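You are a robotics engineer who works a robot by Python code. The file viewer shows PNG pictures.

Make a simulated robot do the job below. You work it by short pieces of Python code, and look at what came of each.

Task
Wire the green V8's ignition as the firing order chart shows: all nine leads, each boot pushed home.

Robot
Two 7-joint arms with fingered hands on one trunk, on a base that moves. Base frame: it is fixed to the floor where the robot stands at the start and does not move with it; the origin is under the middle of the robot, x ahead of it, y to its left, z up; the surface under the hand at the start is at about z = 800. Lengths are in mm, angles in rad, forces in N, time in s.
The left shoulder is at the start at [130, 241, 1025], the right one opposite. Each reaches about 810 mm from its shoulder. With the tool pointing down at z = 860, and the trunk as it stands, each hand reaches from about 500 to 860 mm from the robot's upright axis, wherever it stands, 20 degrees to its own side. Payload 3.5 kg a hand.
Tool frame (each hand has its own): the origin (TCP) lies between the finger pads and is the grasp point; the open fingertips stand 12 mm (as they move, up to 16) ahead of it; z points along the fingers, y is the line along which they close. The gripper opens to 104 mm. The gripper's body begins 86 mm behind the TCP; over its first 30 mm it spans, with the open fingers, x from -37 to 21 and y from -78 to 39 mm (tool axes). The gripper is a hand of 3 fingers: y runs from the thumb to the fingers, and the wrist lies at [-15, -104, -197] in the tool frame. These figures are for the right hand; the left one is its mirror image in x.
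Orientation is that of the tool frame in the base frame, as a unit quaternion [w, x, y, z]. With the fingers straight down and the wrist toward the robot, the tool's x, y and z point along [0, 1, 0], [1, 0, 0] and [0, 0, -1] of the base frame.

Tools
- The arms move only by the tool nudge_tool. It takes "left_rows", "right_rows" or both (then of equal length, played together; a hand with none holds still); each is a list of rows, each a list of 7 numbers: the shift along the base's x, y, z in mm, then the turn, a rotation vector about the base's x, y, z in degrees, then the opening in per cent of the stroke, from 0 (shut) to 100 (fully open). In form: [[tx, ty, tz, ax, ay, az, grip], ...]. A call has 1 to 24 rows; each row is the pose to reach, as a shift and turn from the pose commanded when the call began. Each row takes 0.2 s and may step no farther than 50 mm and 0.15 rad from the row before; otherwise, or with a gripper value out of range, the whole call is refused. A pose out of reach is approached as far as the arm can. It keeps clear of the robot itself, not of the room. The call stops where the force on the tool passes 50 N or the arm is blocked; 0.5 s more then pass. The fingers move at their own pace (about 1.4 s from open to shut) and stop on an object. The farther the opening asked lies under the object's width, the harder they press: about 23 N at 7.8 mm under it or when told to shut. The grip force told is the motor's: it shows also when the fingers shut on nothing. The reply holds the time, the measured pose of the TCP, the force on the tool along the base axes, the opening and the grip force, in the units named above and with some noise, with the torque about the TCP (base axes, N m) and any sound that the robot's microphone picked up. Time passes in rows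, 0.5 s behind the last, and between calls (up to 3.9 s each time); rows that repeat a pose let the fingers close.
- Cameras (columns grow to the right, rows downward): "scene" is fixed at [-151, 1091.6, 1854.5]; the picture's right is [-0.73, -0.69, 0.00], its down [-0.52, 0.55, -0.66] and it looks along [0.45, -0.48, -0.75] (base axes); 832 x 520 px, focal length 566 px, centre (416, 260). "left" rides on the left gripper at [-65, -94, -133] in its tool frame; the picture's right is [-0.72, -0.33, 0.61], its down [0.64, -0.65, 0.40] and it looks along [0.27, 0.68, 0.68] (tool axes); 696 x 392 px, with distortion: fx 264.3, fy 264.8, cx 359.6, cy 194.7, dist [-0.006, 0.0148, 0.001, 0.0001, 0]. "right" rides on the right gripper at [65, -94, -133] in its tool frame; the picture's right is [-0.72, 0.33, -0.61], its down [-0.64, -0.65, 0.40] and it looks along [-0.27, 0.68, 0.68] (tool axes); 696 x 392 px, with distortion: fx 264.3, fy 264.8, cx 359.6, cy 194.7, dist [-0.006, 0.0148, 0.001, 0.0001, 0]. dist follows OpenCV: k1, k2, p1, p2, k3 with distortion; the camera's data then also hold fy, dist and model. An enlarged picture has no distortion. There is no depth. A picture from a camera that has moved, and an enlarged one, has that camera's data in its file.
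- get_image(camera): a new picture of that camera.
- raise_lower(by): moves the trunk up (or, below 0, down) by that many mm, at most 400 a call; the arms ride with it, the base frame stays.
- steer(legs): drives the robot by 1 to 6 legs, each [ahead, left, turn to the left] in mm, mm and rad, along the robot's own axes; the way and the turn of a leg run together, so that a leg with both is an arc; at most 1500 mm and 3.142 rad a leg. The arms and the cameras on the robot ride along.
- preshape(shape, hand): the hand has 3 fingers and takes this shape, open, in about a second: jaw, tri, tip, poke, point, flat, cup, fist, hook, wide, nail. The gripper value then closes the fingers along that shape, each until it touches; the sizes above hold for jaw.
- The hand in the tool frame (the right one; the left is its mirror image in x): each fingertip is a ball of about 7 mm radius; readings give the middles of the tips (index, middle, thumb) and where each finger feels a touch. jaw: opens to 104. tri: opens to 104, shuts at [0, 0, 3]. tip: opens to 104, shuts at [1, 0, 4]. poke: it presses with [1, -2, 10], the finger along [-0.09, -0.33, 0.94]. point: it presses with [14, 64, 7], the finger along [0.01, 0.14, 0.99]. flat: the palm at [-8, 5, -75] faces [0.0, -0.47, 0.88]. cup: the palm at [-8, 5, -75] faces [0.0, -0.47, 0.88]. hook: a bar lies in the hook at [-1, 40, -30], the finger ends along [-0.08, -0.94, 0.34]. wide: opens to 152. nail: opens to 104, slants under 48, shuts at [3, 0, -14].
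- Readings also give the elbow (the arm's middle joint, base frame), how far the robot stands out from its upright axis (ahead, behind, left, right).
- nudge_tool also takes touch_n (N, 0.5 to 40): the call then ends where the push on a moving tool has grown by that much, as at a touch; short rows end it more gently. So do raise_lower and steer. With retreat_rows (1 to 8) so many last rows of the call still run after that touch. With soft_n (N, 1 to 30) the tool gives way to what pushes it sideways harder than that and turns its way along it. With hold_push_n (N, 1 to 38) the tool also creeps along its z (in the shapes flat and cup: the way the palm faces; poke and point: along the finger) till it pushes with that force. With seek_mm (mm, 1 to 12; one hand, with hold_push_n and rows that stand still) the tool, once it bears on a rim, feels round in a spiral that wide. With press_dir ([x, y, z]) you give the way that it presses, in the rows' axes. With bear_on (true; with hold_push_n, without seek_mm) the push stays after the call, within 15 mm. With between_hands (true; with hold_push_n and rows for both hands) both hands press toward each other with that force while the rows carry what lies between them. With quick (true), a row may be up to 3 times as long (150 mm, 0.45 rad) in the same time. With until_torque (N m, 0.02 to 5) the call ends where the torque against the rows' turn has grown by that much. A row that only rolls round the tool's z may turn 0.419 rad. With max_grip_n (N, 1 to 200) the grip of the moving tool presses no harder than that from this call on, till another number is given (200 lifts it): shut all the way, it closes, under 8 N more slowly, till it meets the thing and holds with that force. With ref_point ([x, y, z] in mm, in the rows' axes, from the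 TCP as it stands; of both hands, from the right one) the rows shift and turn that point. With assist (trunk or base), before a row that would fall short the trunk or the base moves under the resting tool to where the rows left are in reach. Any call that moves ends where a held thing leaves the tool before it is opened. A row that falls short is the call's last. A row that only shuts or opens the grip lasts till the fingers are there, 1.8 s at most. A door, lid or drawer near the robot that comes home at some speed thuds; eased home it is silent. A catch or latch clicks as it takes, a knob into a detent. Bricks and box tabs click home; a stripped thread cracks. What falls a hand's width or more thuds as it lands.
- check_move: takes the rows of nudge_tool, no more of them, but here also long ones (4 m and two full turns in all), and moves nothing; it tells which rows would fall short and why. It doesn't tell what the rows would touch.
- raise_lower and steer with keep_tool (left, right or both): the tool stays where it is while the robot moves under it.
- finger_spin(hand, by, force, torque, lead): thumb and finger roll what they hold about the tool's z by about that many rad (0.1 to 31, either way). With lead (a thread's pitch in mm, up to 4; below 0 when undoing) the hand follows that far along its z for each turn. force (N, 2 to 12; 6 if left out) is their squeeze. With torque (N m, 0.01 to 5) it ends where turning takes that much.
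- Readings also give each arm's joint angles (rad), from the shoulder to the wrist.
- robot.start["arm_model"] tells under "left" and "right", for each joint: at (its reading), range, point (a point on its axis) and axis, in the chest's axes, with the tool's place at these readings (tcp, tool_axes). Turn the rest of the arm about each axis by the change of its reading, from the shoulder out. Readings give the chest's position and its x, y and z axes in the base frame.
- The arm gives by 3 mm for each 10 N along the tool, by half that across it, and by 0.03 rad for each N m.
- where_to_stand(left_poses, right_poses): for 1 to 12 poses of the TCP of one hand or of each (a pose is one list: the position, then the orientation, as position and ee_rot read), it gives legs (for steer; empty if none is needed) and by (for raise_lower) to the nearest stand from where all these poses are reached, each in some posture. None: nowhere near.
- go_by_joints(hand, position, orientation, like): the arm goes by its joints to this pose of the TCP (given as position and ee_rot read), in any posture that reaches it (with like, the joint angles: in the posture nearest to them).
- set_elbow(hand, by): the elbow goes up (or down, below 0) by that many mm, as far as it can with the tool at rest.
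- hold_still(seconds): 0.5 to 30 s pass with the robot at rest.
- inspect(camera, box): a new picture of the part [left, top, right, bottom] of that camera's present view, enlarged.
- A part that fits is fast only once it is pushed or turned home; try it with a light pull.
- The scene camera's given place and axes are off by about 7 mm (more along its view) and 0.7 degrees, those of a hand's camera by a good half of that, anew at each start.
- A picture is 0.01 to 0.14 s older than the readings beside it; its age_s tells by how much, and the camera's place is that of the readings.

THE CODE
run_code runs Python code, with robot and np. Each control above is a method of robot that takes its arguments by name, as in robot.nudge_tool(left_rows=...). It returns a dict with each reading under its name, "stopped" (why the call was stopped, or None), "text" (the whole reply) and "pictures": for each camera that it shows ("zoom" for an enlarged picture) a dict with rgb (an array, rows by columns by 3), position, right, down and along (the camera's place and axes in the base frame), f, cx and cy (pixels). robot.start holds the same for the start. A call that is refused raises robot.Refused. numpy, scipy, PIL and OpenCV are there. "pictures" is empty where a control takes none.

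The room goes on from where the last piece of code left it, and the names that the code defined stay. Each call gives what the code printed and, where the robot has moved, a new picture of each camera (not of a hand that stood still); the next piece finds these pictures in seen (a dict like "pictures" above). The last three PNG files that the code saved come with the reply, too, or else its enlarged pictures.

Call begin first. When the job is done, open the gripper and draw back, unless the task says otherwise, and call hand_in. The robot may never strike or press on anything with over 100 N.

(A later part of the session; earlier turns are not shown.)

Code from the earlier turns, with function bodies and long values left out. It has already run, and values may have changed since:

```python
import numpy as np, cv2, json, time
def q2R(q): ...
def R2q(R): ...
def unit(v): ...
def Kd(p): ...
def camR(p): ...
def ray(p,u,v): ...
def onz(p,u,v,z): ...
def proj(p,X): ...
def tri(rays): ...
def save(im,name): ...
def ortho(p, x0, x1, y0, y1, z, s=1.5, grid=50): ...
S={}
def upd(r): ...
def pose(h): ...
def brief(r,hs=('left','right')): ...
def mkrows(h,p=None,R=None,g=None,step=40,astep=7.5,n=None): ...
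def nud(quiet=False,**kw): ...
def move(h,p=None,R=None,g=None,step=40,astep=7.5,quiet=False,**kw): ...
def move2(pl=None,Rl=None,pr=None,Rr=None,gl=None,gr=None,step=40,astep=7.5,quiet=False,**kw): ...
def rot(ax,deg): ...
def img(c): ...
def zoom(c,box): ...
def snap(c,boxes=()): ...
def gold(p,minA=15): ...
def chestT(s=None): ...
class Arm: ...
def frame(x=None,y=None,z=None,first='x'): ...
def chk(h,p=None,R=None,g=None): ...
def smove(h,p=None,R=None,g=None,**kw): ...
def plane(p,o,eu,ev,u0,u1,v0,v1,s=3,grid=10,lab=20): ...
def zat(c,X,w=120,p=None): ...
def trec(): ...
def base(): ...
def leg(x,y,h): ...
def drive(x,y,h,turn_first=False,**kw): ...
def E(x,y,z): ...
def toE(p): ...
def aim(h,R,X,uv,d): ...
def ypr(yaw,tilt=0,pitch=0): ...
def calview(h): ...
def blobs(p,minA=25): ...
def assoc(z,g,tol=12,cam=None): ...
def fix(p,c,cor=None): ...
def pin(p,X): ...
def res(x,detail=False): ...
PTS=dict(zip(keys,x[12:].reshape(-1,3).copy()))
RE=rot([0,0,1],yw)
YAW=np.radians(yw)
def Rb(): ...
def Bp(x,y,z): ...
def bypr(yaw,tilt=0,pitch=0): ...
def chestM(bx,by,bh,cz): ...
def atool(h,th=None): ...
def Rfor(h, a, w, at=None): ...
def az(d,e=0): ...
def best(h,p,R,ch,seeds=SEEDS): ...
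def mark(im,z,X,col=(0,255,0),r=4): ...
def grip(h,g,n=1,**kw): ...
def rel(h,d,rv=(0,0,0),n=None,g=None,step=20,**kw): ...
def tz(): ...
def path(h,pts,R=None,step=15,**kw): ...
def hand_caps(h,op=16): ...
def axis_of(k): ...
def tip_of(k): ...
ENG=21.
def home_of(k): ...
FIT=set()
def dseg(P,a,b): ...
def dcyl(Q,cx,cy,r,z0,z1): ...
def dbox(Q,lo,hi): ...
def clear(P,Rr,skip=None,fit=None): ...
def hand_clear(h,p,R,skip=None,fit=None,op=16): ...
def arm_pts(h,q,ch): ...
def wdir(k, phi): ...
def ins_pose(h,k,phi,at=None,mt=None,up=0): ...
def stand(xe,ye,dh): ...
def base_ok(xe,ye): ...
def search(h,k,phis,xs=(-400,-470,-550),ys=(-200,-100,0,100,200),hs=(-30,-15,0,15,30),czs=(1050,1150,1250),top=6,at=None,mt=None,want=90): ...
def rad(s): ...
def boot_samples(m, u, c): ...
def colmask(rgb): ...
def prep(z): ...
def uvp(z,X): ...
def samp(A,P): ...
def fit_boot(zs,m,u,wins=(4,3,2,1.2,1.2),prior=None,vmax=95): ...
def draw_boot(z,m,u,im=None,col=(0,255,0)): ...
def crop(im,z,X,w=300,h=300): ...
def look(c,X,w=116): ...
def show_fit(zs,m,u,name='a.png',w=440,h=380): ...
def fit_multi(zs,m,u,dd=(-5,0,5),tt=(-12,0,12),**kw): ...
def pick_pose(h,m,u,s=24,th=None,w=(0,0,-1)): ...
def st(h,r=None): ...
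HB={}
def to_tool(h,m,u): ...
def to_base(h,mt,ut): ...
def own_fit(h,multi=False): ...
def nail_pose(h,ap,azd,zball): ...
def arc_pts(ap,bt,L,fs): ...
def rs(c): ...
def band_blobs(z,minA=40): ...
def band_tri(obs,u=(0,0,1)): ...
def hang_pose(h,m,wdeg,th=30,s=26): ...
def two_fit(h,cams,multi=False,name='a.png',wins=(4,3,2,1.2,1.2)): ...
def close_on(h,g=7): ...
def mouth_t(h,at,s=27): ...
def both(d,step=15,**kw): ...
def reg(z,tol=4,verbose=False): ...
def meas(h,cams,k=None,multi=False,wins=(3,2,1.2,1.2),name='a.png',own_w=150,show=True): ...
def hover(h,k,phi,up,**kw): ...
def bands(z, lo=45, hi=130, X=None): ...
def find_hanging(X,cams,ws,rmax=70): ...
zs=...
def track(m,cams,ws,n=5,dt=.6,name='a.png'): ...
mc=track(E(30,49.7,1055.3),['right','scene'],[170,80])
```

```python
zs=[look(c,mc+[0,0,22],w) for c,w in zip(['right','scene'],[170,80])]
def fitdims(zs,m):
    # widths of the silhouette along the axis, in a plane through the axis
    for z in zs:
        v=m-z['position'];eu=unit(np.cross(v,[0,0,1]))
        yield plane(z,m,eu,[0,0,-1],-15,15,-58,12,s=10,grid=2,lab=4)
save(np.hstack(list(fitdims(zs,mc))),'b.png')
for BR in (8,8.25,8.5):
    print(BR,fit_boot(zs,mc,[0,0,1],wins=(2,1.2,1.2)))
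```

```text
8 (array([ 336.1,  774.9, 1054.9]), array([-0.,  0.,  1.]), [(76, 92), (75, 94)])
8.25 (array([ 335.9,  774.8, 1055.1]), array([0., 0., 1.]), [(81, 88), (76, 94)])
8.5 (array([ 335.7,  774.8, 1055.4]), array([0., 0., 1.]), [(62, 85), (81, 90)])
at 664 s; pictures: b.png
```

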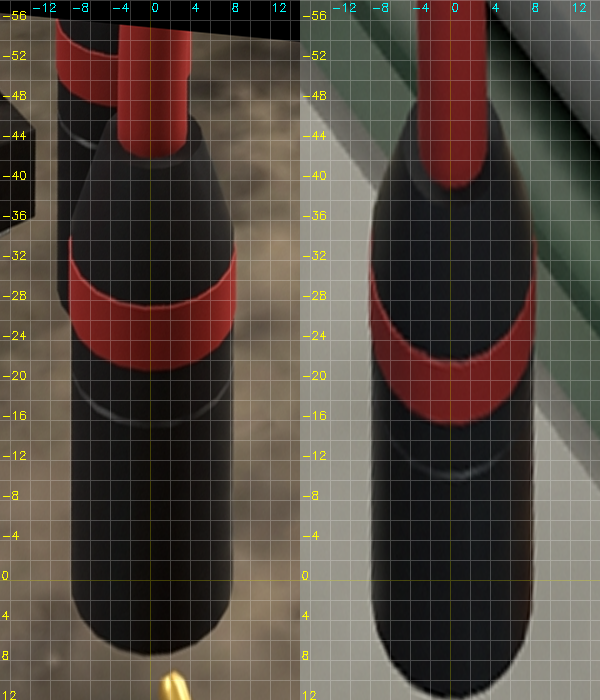

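```python
BR=8.25
def grab_hanging(h,m,wdeg,th=22,s=27,g=7,back=50):
    at=atool(h,np.radians(th));R=Rfor(h,[0,0,-1],az(wdeg),at);mt=np.array([0,1.5,3.])+at*s;pg=np.array(m)-R@mt
    if smove(h,pg-az(wdeg)*back+[0,0,5],R,g=36,step=20,quiet=True) is None: return None
    move(h,pg-az(wdeg)*15,R,step=10,quiet=True);move(h,pg,R,step=5)
    r=close_on(h,g);HB[h]=(mt,-at);return r
def gap(h):
    o='left' if h=='right' else 'right';m,u=to_base(h,*HB[h]);po,Ro=pose(o)
    return float(np.linalg.norm(m+u*45-(po+Ro@[0,0,-20])))
grab_hanging('right',mc,np.degrees(YAW)+88)
print('taut gap',gap('right'))
rel('left',RE@[0,0,-40],step=6,quiet=True)
upd(robot.hold_still(seconds=5));st('right',S)
meas('right',['right','scene'],name='b.png');
```

```text
stop=None | r p=[336.0, 773.7, 1084.6] F=[0.7, -0.4, 0.6] w=36.4 g=0.0 || right joints allow a turn about the tool's z of: [1.92, -2.269]
stop=None | r p=[336.0, 773.7, 1084.7] F=[0.5, -0.4, 0.7] w=12.6 g=10.3 || right joints allow a turn about the tool's z of: [1.92, -2.269]
 tips [[9.9, 11.6, 4.1], [-9.1, 11.2, 3.3], [0.1, -11.9, 2.1]] touch [[6.7, 7.7, 3.6], [-4.9, 7.2, 7.6], [1.0, -7.4, 2.7]]
taut gap 319.31780463589376
 tips [[9.8, 10.8, 5.5], [-9.7, 9.0, 4.6], [-0.7, -13.9, 3.5]] touch [[7.1, 7.9, 4.4], [-4.7, 5.9, 5.6], [0.0, -8.2, 3.6]]
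 in hand: mouth [-4.8 -0.6 30.2] s26 [ 2.1 -0.6  5.2] a [-0.265, -0.001, 0.964] [(42, 57), (66, 76)] [None, (5, [-0.1, 0.1])] w 5.3
at 678 s; pictures: scene, right, left, b.png
```

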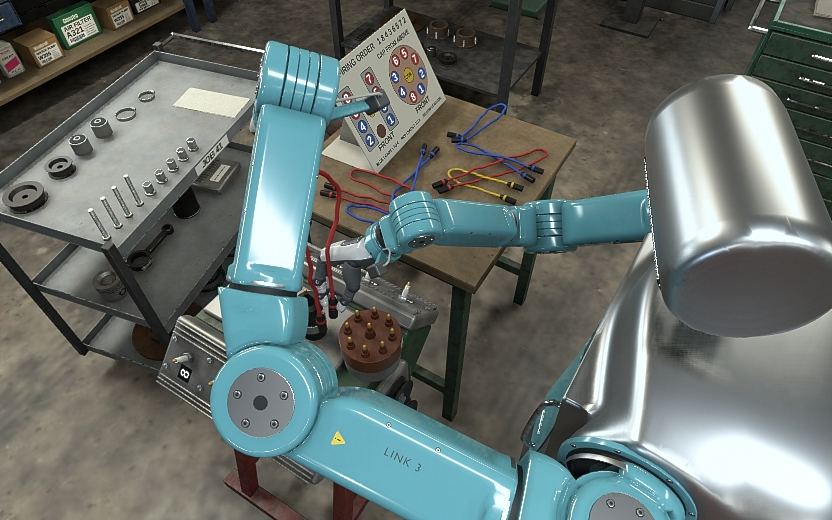

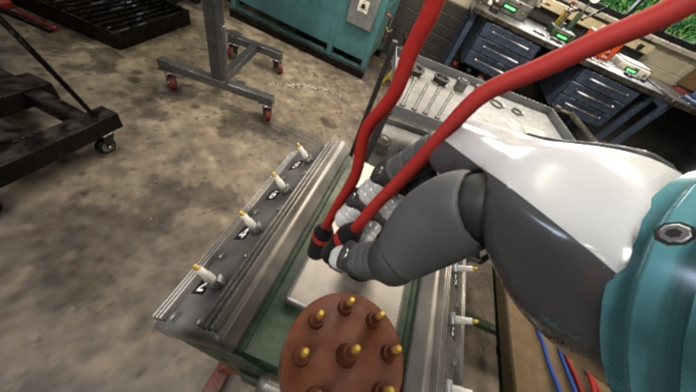

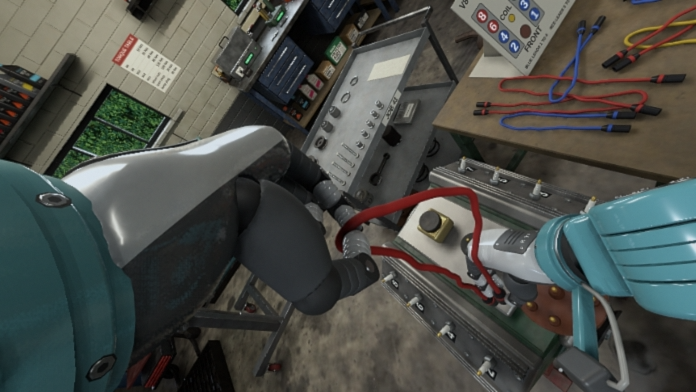

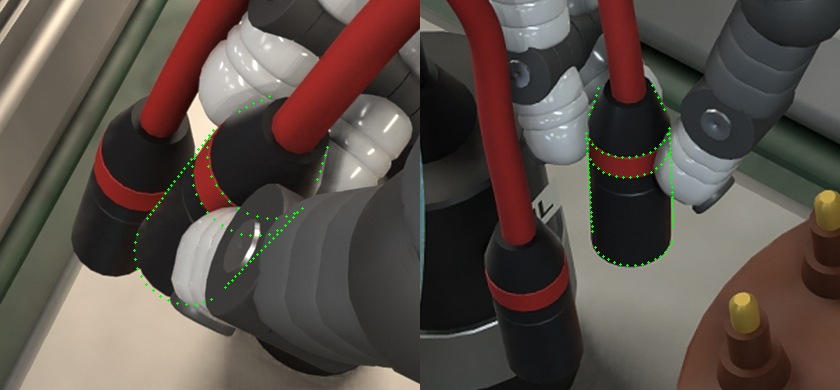

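```python
print(S['right_grip_force'],S['right_grip_width'])
def hover2(h,k,phi,up,po,Ro=None,step=8):
    mt,ut=HB[h];p,R=ins_pose(h,k,phi,-ut,mt,up+ENG);o='left' if h=='right' else 'right'
    for hh,pp,RR in((h,p,R),(o,po,Ro)):
        ok,t=chk(hh,pp,RR)
        if not ok: print('NOT MOVED',t.split('\n')[0]);return None
    a={h:(p,R),o:(po,Ro)}
    r=move2(a['left'][0],a['left'][1],a['right'][0],a['right'][1],step=step,astep=4);print('gap',round(gap(h)));return r
hover2('right','c5',85,15,E(45,90,1268),step=5)
upd(robot.hold_still(seconds=2));st('right',S)
meas('right',['right','scene','left'],'c5');
```

```text
1.1 5.3
stop=None | l p=[342.9, 817.7, 1266.9] F=[0.0, -0.6, 0.0] w=0.2 g=7.9 | r p=[360.8, 709.5, 1019.5] F=[-0.3, -0.8, 0.4] w=5.3 g=0.3 || left joints allow a turn about the tool's z of: [1.745, -1.92] / right joints allow a turn about the tool's z of: [1.92, -2.094]
gap 274
 tips [[9.8, 10.8, 5.5], [-9.7, 9.0, 4.6], [-0.7, -13.9, 3.5]] touch [[7.5, 6.8, 4.1], [-3.5, 5.1, 5.0], [0.9, -7.8, 4.4]]
 in hand: mouth [-4.7 -0.6 32. ] s26 [ 1.7 -0.4  6.8] a [-0.245, -0.006, 0.969] [(51, 66), (59, 73), (55, 64)] [(1, [-0.7, -1.1]), (6, [-0.1, 0.1]), (2, [-0.5, 0.2])] w 5.3
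 to c5 : above tip 13.5 lateral(E) [0.4 0.7 0. ] tilt 1.2
at 685 s; pictures: scene, right, left, a.png
```

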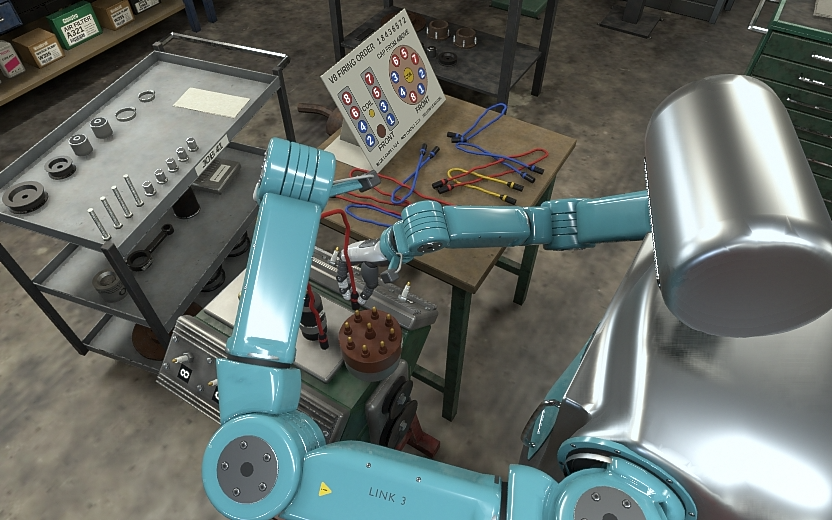

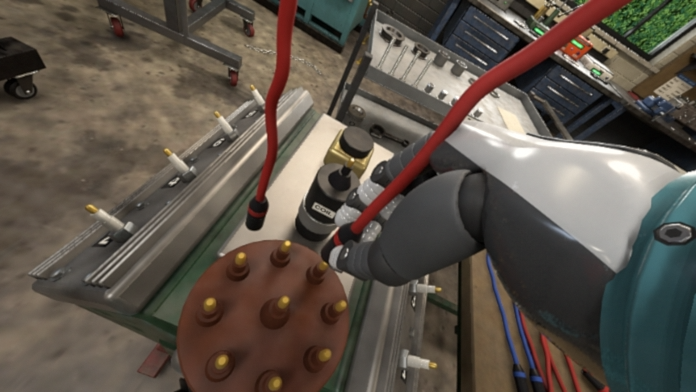

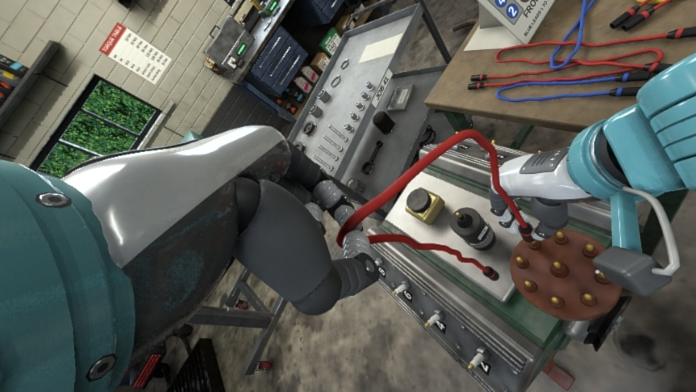

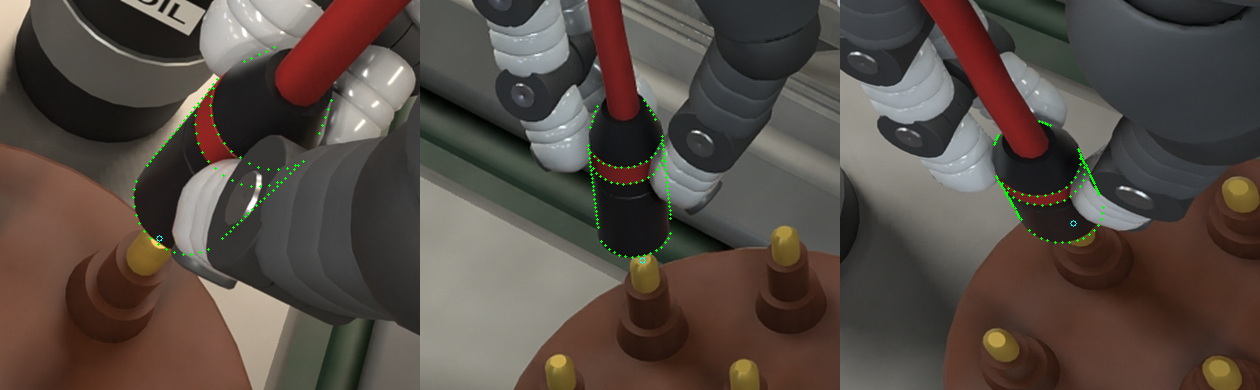

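```python
p0=pose('right')[0];ztip=p0[2]-13.5
rel('right',RE@[-.4,-.7,-10],step=5)
r=rel('right',[0,0,-24],step=2,touch_n=3);st('right',r);print('depth',ztip-S['right_position'][2])
meas('right',['right','scene','left'],'c5');
```

```text
stop=None | r p=[360.2, 708.7, 1009.1] F=[0.3, -0.3, -0.5] w=5.3 g=0.1 || right joints allow a turn about the tool's z of: [1.92, -2.094]
stop=stopped in row 10 (right hand): the force on the tool changed by as much as was asked; the commanded pose now lies on the row's line, as far along as the tool got | r p=[359.9, 708.1, 994.4] F=[0.3, -0.6, 1.1] w=5.3 g=0.8 || right joints allow a turn about the tool's z of: [1.745, -2.094] / stopped in row 10 (right hand): the force on the tool changed by as much as was asked; the commanded pose now lies on the row's line, as far along as the tool got
 tips [[10.2, 10.5, 4.3], [-9.7, 9.0, 4.6], [-0.7, -13.9, 3.5]] touch [[7.2, 6.3, 3.7], [-3.6, 5.9, 4.0], [1.5, -7.9, 3.4]]
depth 11.700000000000045
 in hand: mouth [-4.2 -0.3 31. ] s26 [1.1 0.2 5.5] a [-0.205, -0.019, 0.978] [(50, 67), (63, 72), (57, 70)] [(1, [-0.3, 0.3]), (6, [-0.1, 0.1]), (2, [-0.4, 0.0])] w 5.3
 to c5 : above tip -10.5 lateral(E) [-0.4 -0.3  0. ] tilt 3.6
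at 688 s; pictures: scene, right, a.png
```

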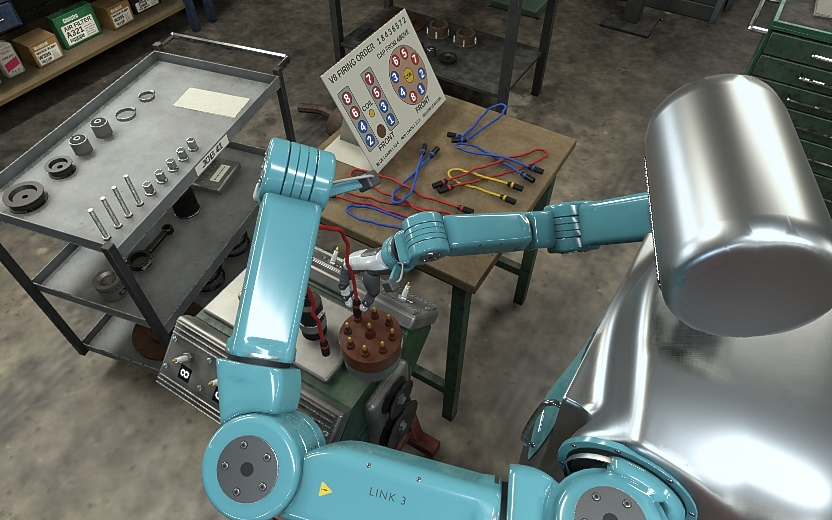

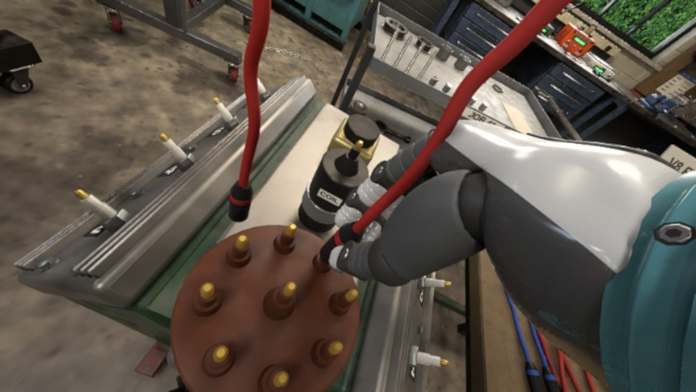

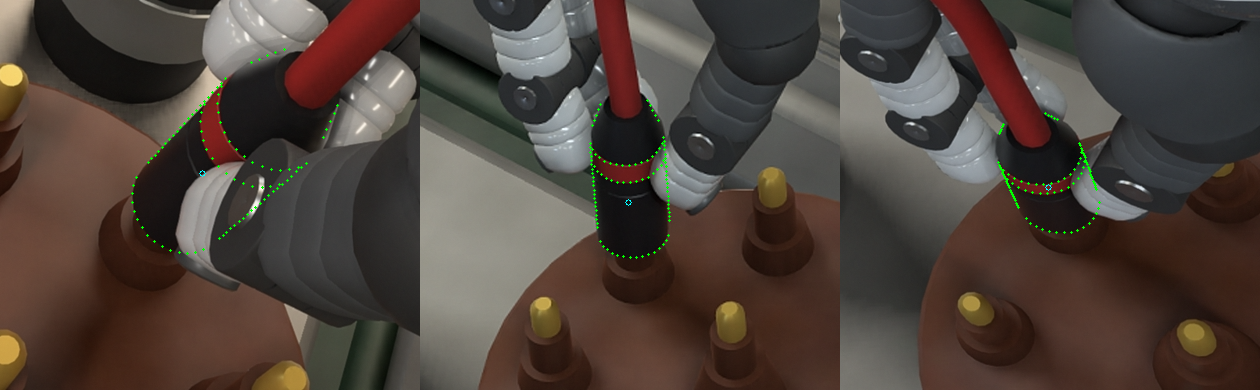

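```python
r=nud(right_rows=[[0,0,0,0,0,0,0]]*3,max_grip_n=22);st('right',r)
z0=S['right_position'][2]
for i in range(8):
    r=nud(right_rows=[[0,0,-1,0,0,0,0],[0,0,-2,0,0,0,0],[0,0,-2,0,0,0,0],[0,0,-2,0,0,0,0]],quiet=True)
    print(round(z0-S['right_position'][2],1),S['right_contact_force'],S['right_grip_width'],S['right_grip_force'],[l for l in r['text'].split('\n') if 'heard' in l])
    if S['right_contact_force'][2]>16 or 'heard' in r['text']: break
st('right',r)
meas('right',['right','scene','left'],'c5',wins=(5,3,2,1.2));
```

```text
stop=None | r p=[360.3, 707.8, 994.2] F=[0.9, -0.7, -0.2] w=4.5 g=15.7 || right joints allow a turn about the tool's z of: [1.745, -2.094]
 tips [[8.9, 11.5, 4.3], [-8.9, 8.5, 4.2], [-1.1, -11.9, 3.9]] touch [[6.7, 7.2, 4.1], [-3.8, 5.4, 9.6], [0.4, -7.2, 3.4]]
0.9 [2.1, -2.4, 1.9] 4.5 22.1 []
1.9 [0.7, -2.3, 4.7] 4.1 21.9 []
2.1 [2.4, -1.9, 6.1] 4.1 21.9 []
4.3 [0.8, -4.0, 8.2] 4.1 22.2 []
4.8 [1.0, -2.5, 9.4] 4.1 22.6 []
5.1 [1.1, -4.0, 12.9] 4.2 22.3 []
5.4 [0.3, -2.5, 13.3] 4.6 21.9 []
5.7 [0.7, -3.8, 16.4] 4.9 22.0 []
 tips [[11.2, 10.3, 3.9], [-7.7, 8.3, 3.0], [0.0, -12.3, 3.1]] touch [[9.2, 6.7, 3.4], [-3.2, 4.9, 8.3], [0.5, -7.5, 3.5]]
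 in hand: mouth [-3.9 -1.3 30.5] s26 [2.  0.6 5.2] a [-0.226, -0.075, 0.971] [(57, 68), (64, 69), (49, 60)] [(1, [-0.7, -0.3]), (6, [-0.1, 0.1]), (2, [1.0, 1.1])] w 4.9
 to c5 : above tip -15.9 lateral(E) [-0.2 -0.3  0. ] tilt 4.4
at 697 s; pictures: scene, right, a.png
```

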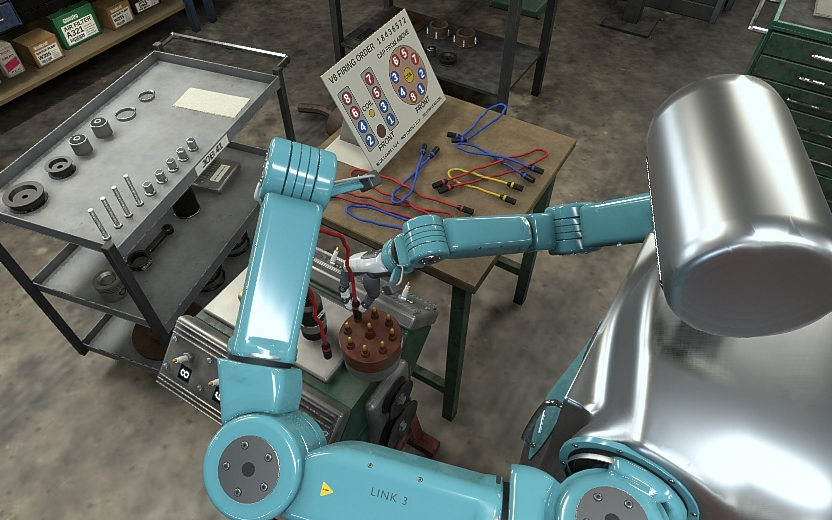

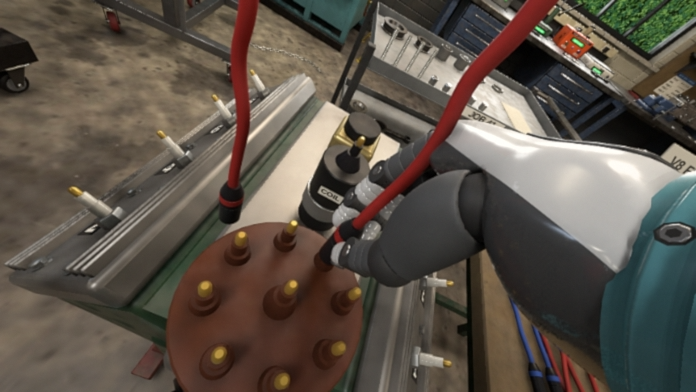

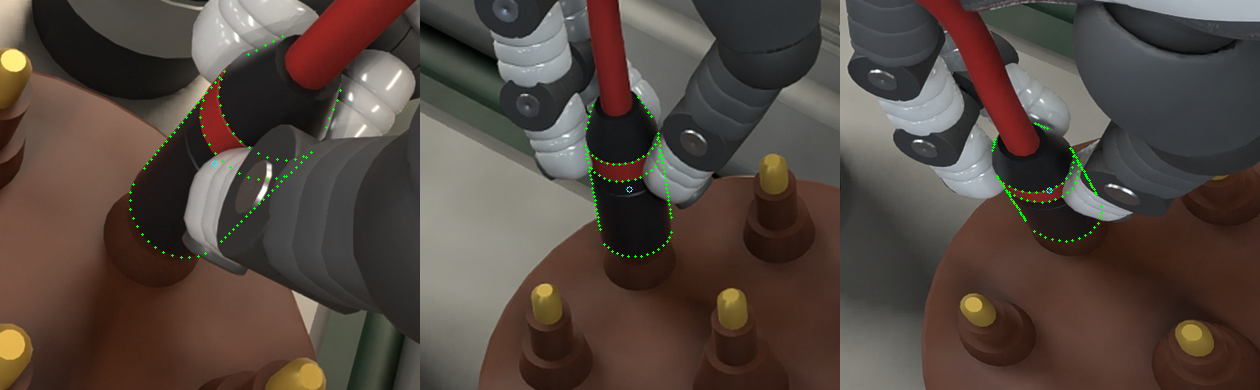

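```python
for i in range(6):
    F=np.array(S['right_contact_force']);lat=np.clip(F[:2]*.12,-.6,.6)
    r=nud(right_rows=[[lat[0],lat[1],-1,0,0,0,0]]+[[lat[0],lat[1],-2,0,0,0,0]]*3,quiet=True)
    print(round(z0-S['right_position'][2],1),S['right_contact_force'],S['right_grip_width'],S['right_grip_force'],[l for l in r['text'].split('\n') if 'heard' in l])
    if S['right_contact_force'][2]>27 or 'heard' in r['text']: break
st('right',r)
meas('right',['right','scene','left'],'c5',wins=(5,3,2,1.2));
```

```text
9.2 [1.1, -2.9, 13.7] 4.9 22.5 ['heard: snap']
 tips [[11.2, 10.3, 3.9], [-7.7, 8.3, 3.0], [0.0, -12.3, 3.1]] touch [[8.3, 7.0, 3.0], [-4.7, 4.6, 9.7], [0.8, -7.7, 3.1]]
 in hand: mouth [-4.1 -1.8 29.8] s26 [1.7 0.1 4.6] a [-0.222, -0.074, 0.972] [(55, 68), (62, 71), (48, 61)] [(1, [0.2, -1.2]), (6, [-0.1, 0.1]), (2, [1.0, 1.1])] w 4.9
 to c5 : above tip -18.8 lateral(E) [-0.6  0.   0. ] tilt 4.6
at 698 s; pictures: scene, right, a.png
```

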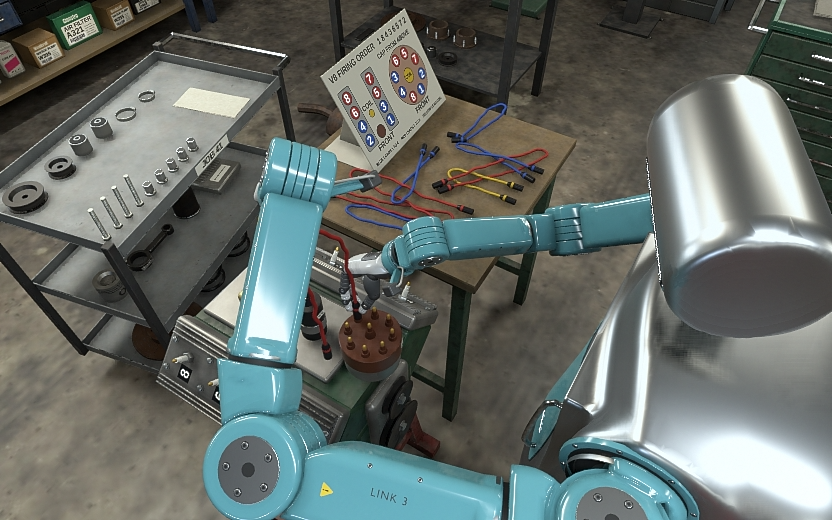

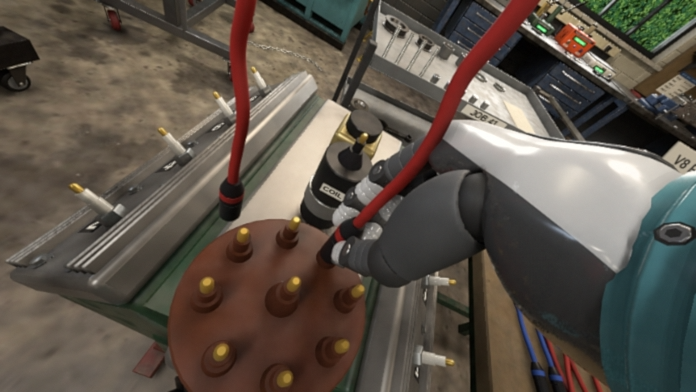

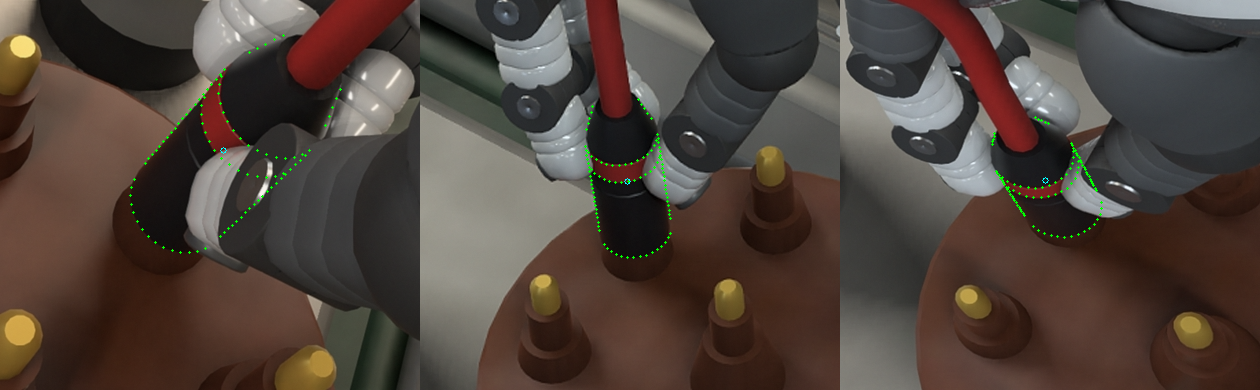

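```python
def heard(r): return [l for l in r['text'].split('\n') if 'heard' in l]
for i in range(3):
    r=nud(right_rows=[[0,0,-.8,0,0,0,0]]+[[0,0,-1.5,0,0,0,0]]*3,quiet=True)
    print(round(z0-S['right_position'][2],1),S['right_contact_force'],S['right_grip_width'],heard(r))
    if S['right_contact_force'][2]>19: break
meas('right',['right','scene','left'],'c5',show=False)
for i in range(8):
    r=nud(right_rows=[[0,0,1,0,0,0,0]]+[[0,0,2,0,0,0,0]]*3,quiet=True)
    print(round(z0-S['right_position'][2],1),S['right_contact_force'],S['right_grip_width'],heard(r))
    if S['right_contact_force'][2]<-2: break
meas('right',['right','scene','left'],'c5',show=False)
r=nud(right_rows=[[0,0,-1,0,0,0,g] for g in (8,14,20,24,24)],max_grip_n=200)
meas('right',['right','scene','left'],'c5');
```

```text
8.8 [-1.8, -4.1, 14.4] 4.4 []
10.1 [-1.3, -4.3, 18.0] 6.0 []
11.5 [-6.6, -4.5, 19.0] 3.7 []
 in hand: mouth [-3.7  0.6 29. ] s26 [3.8 2.2 4.2] a [-0.288, -0.063, 0.956] [(47, 68), (57, 71), (43, 62)] [(2, [0.2, 0.2]), (7, [-0.1, 0.1]), (3, [0.8, 1.7])] w 3.7
 to c5 : above tip -20.2 lateral(E) [-0.  -0.6  0. ] tilt 3.3
11.4 [-4.6, -2.7, 14.9] 3.6 []
11.1 [-4.6, -2.6, 11.9] 3.0 []
10.7 [-5.2, -2.6, 8.3] 2.8 []
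10.4 [-4.8, -1.7, 6.1] 3.2 []
10.2 [-4.5, -1.1, 4.4] 2.4 []
10.0 [-3.5, -1.2, 0.1] 3.2 []
9.8 [-3.7, -0.1, 0.0] 2.9 []
8.8 [-2.7, -0.6, 0.7] 2.2 []
 in hand: mouth [-2.6  2.3 30.7] s26 [4.4 4.  5.7] a [-0.269, -0.066, 0.961] [(57, 66), (61, 73), (48, 59)] [(2, [0.4, 0.9]), (6, [-0.1, 0.1]), (3, [-0.1, -0.4])] w 2.2
 to c5 : above tip -18.9 lateral(E) [-0.6 -0.3  0. ] tilt 4.0
stop=None | r p=[359.1, 707.2, 985.9] F=[-0.5, 0.3, 0.3] w=26.1 g=0.0 || right joints allow a turn about the tool's z of: [1.745, -2.094]
 in hand: mouth [-3.2  0.8 31.5] s26 [3.5 2.3 6.5] a [-0.258, -0.06, 0.964] [(72, 81), (84, 94), (67, 85)] [(1, [0.2, 0.2]), (5, [-0.2, 0.0]), (2, [-0.2, -0.3])] w 26.1
 to c5 : above tip -19.4 lateral(E) [-0.3 -0.2  0. ] tilt 3.4
at 710 s; pictures: scene, right, a.png
```

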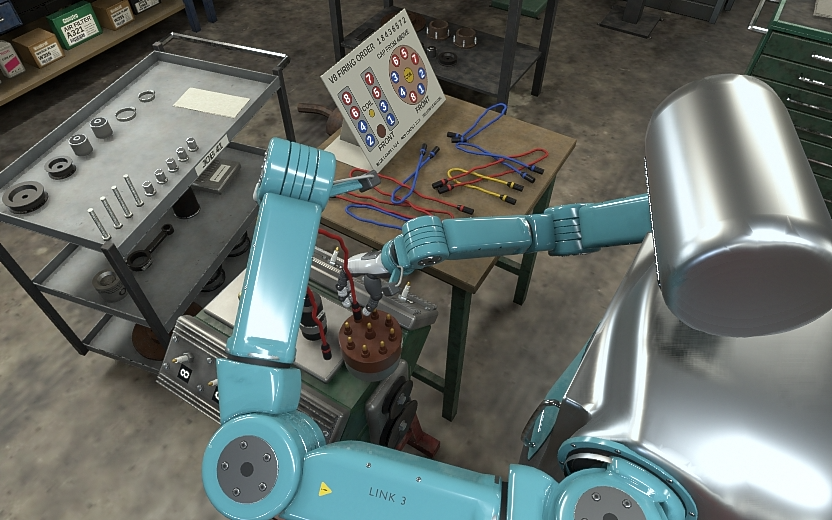

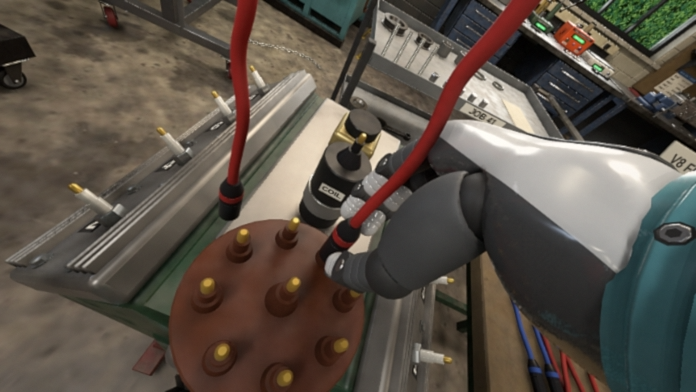

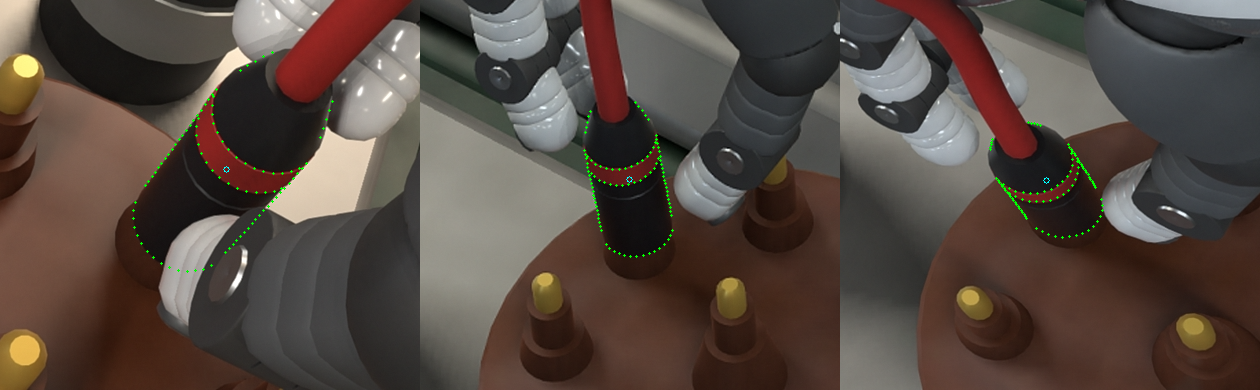

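```python
FIT.add('c5');ENG=20.
def ring(h): p,R=pose(h);return p+R@[0,0,-20]
def cone(k): return home_of(k)-axis_of(k)*45
rel('right',RE@[0,-12,30],step=8,quiet=True)
move('right',E(20,-280,1080),ypr(0,25),g=36,step=20)
print(np.linalg.norm(ring('left')-cone('c5')))
Rl0=pose('left')[1]
path('left',[E(92,70,1270),E(95,0,1275)],rot([0,0,1],-45)@Rl0,step=5)
save(look('scene',E(60,0,1000),260)['rgb'],'a.png')
path('left',[E(95,-70,1268),E(80,-135,1250)],rot([0,0,1],-85)@Rl0,step=5)
print(np.linalg.norm(ring('left')-cone('c5')))
```

```text
stop=None | r p=[394.2, 448.9, 1079.9] F=[0.0, 0.1, -0.4] w=36.9 g=0.1 || right joints allow a turn about the tool's z of: [2.793, -1.92]
306.4926522427425
stop=None | l p=[407.2, 748.9, 1275.5] F=[-1.4, -0.6, 0.1] w=0.2 g=7.8 || left joints allow a turn about the tool's z of: [0.349, -1.92]
stop=None | l p=[410.2, 740.0, 1275.1] F=[0.7, -0.1, 0.6] w=0.2 g=7.9 || left joints allow a turn about the tool's z of: [0.175, -1.92]
NOT MOVED left hand would fall short: row 8, 9, 10, 11, 12, 13, 14, 15, 16, 17, 18, 19, 20, 21, 22, 23, 24 (row 8: the arm is stretched; short by 4.0 mm and 0.017 rad; no clear posture reaches the last pose from here; it does with the base 200.0 mm ahead and 0.0 to the left; with assist the robot looks for a place from which the rows are in reach)
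301.7192419770713
at 721 s; pictures: scene, right, left, a.png
```

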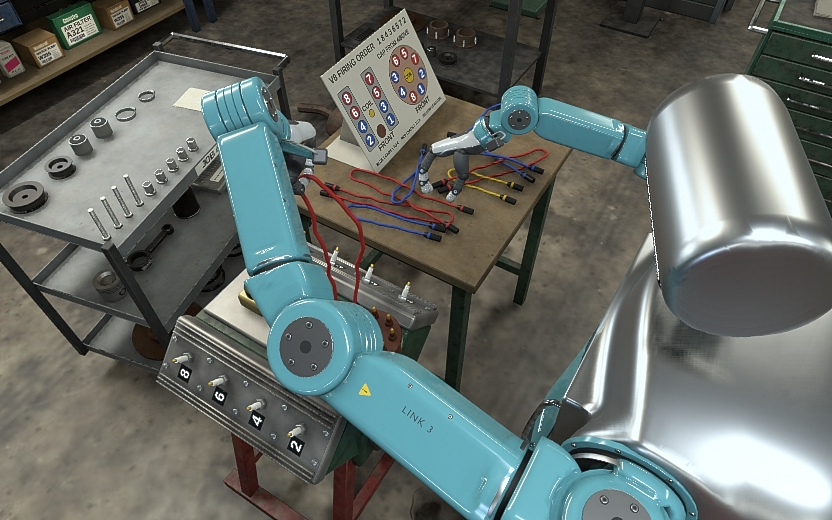

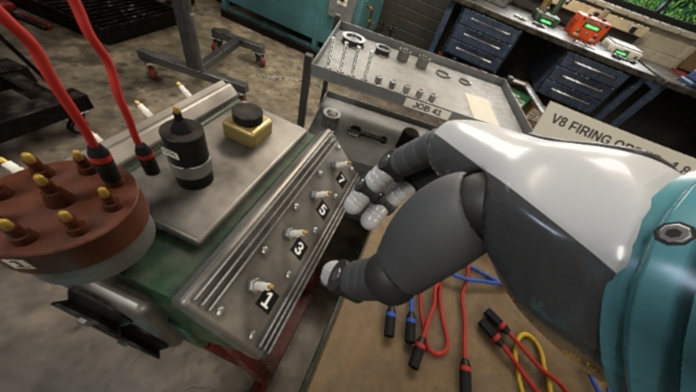

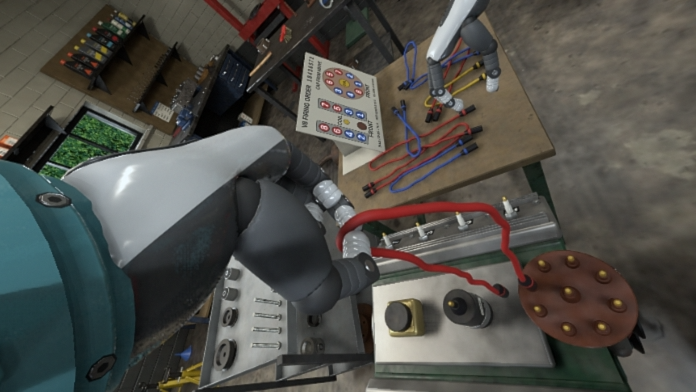

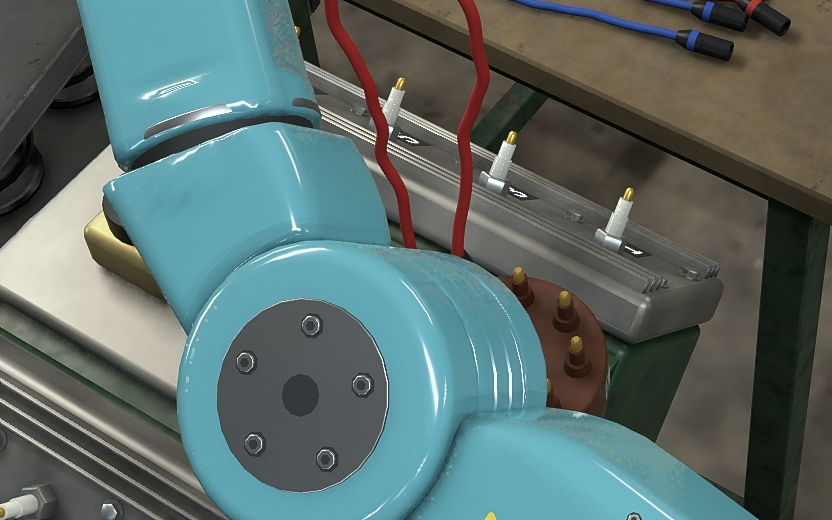

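```python
def shift_base(xe,ye,dh=0,keep='both'):
    s=stand(xe,ye,dh);d,dd=leg(*s)
    legs=[[float(d[0]),float(d[1]),0]]+([[0,0,float(dd)]] if abs(dd)>.02 else [])
    r=upd(robot.steer(legs=legs,keep_tool=keep));brief(r);b=base();print('base E',toE([b[0],b[1],0])[:2],np.degrees(b[2]-YAW).round(1));return r
shift_base(-420,-170,0)
path('left',[E(95,-70,1268),E(80,-135,1250)],rot([0,0,1],-70)@Rl0,step=4)
print(np.linalg.norm(ring('left')-cone('c5')))
upd(robot.hold_still(seconds=15))
zr=look('right',E(90,-135,930),200);save(zr['rgb'],'a.png')
```

```text
stop=None | l p=[408.3, 742.3, 1274.4] F=[-0.1, 0.4, 0.1] w=0.2 g=7.9 | r p=[393.9, 451.0, 1081.4] F=[-0.4, -0.8, -0.1] w=36.9 g=0.0
base E [-424.  -164.8] -1.1
stop=None | l p=[425.8, 654.5, 1262.9] F=[0.1, 0.4, 0.4] w=0.2 g=7.9 || left joints allow a turn about the tool's z of: [0.698, -3.316]
stop=None | l p=[425.3, 605.0, 1250.8] F=[0.2, -0.3, -0.7] w=0.2 g=7.6 || left joints allow a turn about the tool's z of: [0.698, -3.316]
299.764206609023
at 753 s; pictures: scene, left, a.png
```

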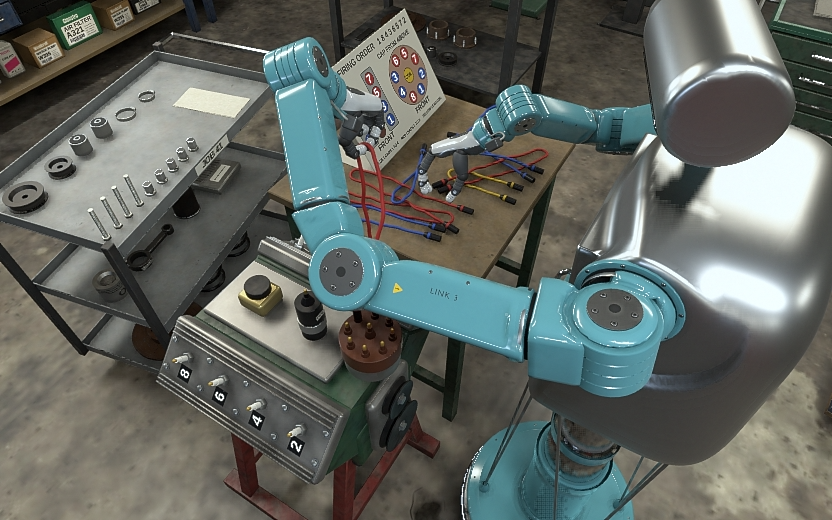

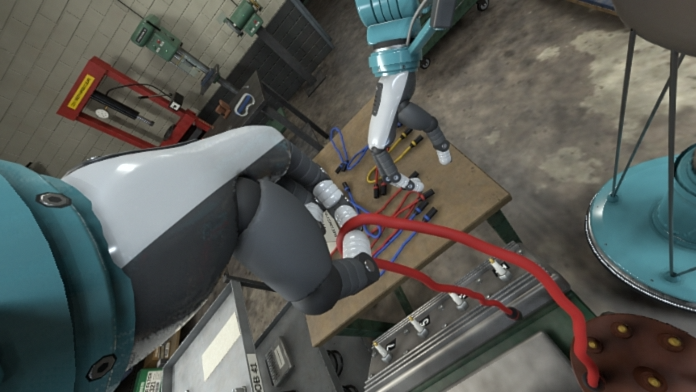

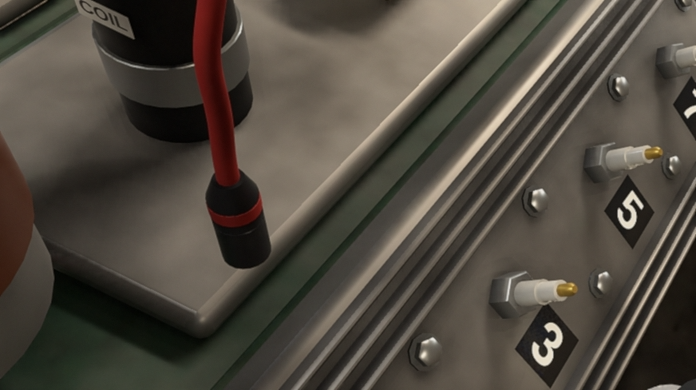

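```python
b1=bands(zr,X=E(90,-135,930));print(b1)
smove('right',E(110,-235,975),ypr(5,22),step=20)
upd(robot.hold_still(seconds=1))
zr2=look('right',E(90,-120,935),200);b2=bands(zr2,X=E(90,-135,930));print(b2)
m,e=band_tri([(zr,b1[0]),(zr2,b2[0])]);print(toE(m),e)
zs=[zr,look('right',m+[0,0,22],150),look('left',m+[0,0,22],116)]
m,u,info=fit_boot(zs,m,[0,0,1],wins=(3,2,1.2));print(toE(m),np.round(u,2).tolist(),info);show_fit(zs,m,u)
```

```text
[(np.float64(238.8725834797891), np.float64(216.18014059753955))]
stop=None | r p=[475.9, 514.1, 975.7] F=[-0.5, -1.3, -0.9] w=37.1 g=0.1 || right joints allow a turn about the tool's z of: [1.92, -1.571]
[(np.float64(202.74495967741936), np.float64(267.4037298387097))]
[  64.2 -111.   908.4] [0.3291507483240028, 0.329150748323937]
[  64.8 -109.9  907.4] [-0.0, -0.0, 1.0] [(68, 88), (78, 88), (5, 16)]
at 757 s; pictures: scene, right, a.png
```

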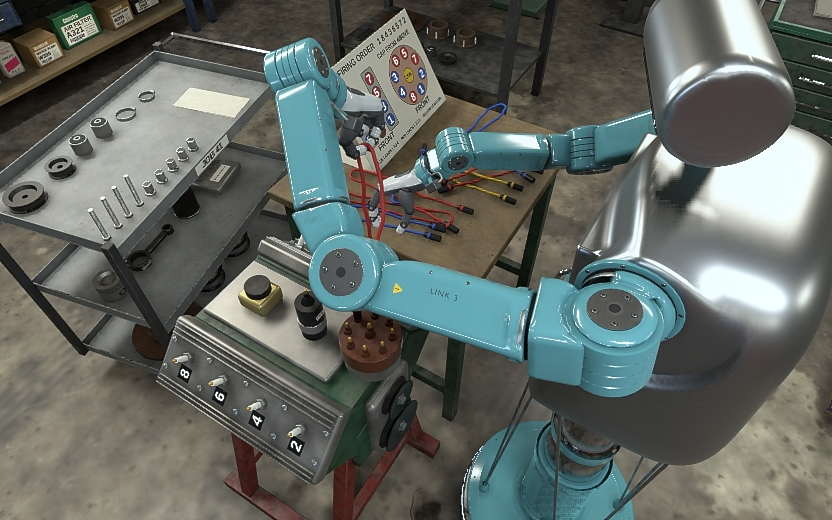

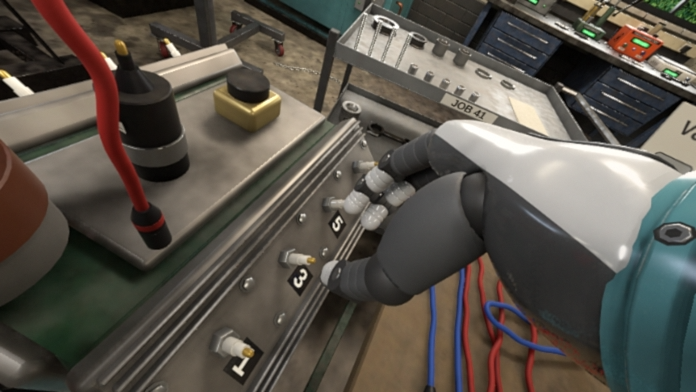

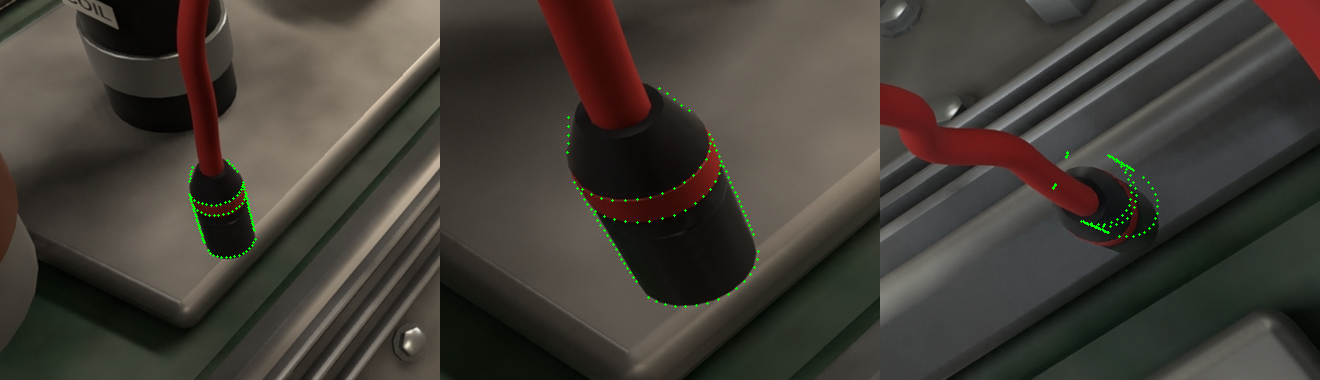

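```python
def grab_hanging(h,m,wdeg,th=20,s=26,g=5,back=45,close=True,name='a.png'):
    at=atool(h,np.radians(th));R=Rfor(h,[0,0,-1],az(wdeg),at);mt=np.array([0,1,3.])+at*s;pg=np.array(m)-R@mt
    if smove(h,pg-az(wdeg)*back+[0,0,5],R,g=36,step=20,quiet=True) is None: return None
    upd(robot.hold_still(seconds=.5));z1=look(h,m+[0,0,22],150)
    m1,u1,info=fit_boot([z1],m,[0,0,1],wins=(5,3,2,1.2),prior=lambda mm,uu:[*(uu[:2]*60),(mm[2]-m[2])*.8])
    print('own view',(m1-m).round(1),info)
    if info[0][0]>45 and np.linalg.norm(m1-m)<7: m=m1;pg=m-R@mt
    move(h,pg-az(wdeg)*15,R,step=10,quiet=True);move(h,pg,R,step=5,touch_n=4)
    z2=look(h,m+[0,0,22],150)
    save(np.hstack([crop(draw_boot(z,m,np.array([0,0,1.])),z,m+[0,0,22],420,390) for z in (z1,z2)]),name)
    HB[h]=(mt,-at)
    if close: return close_on(h,g)
grab_hanging('right',m,np.degrees(YAW)+95,close=False)
```

```text
own view [ 2.1  2.1 -5.8] [(78, 88)]
stop=None | r p=[404.8, 626.9, 930.1] F=[-0.1, -0.2, -0.2] w=37.1 g=0.1 || right joints allow a turn about the tool's z of: [0.873, -0.698]
at 761 s; pictures: scene, right, a.png
```

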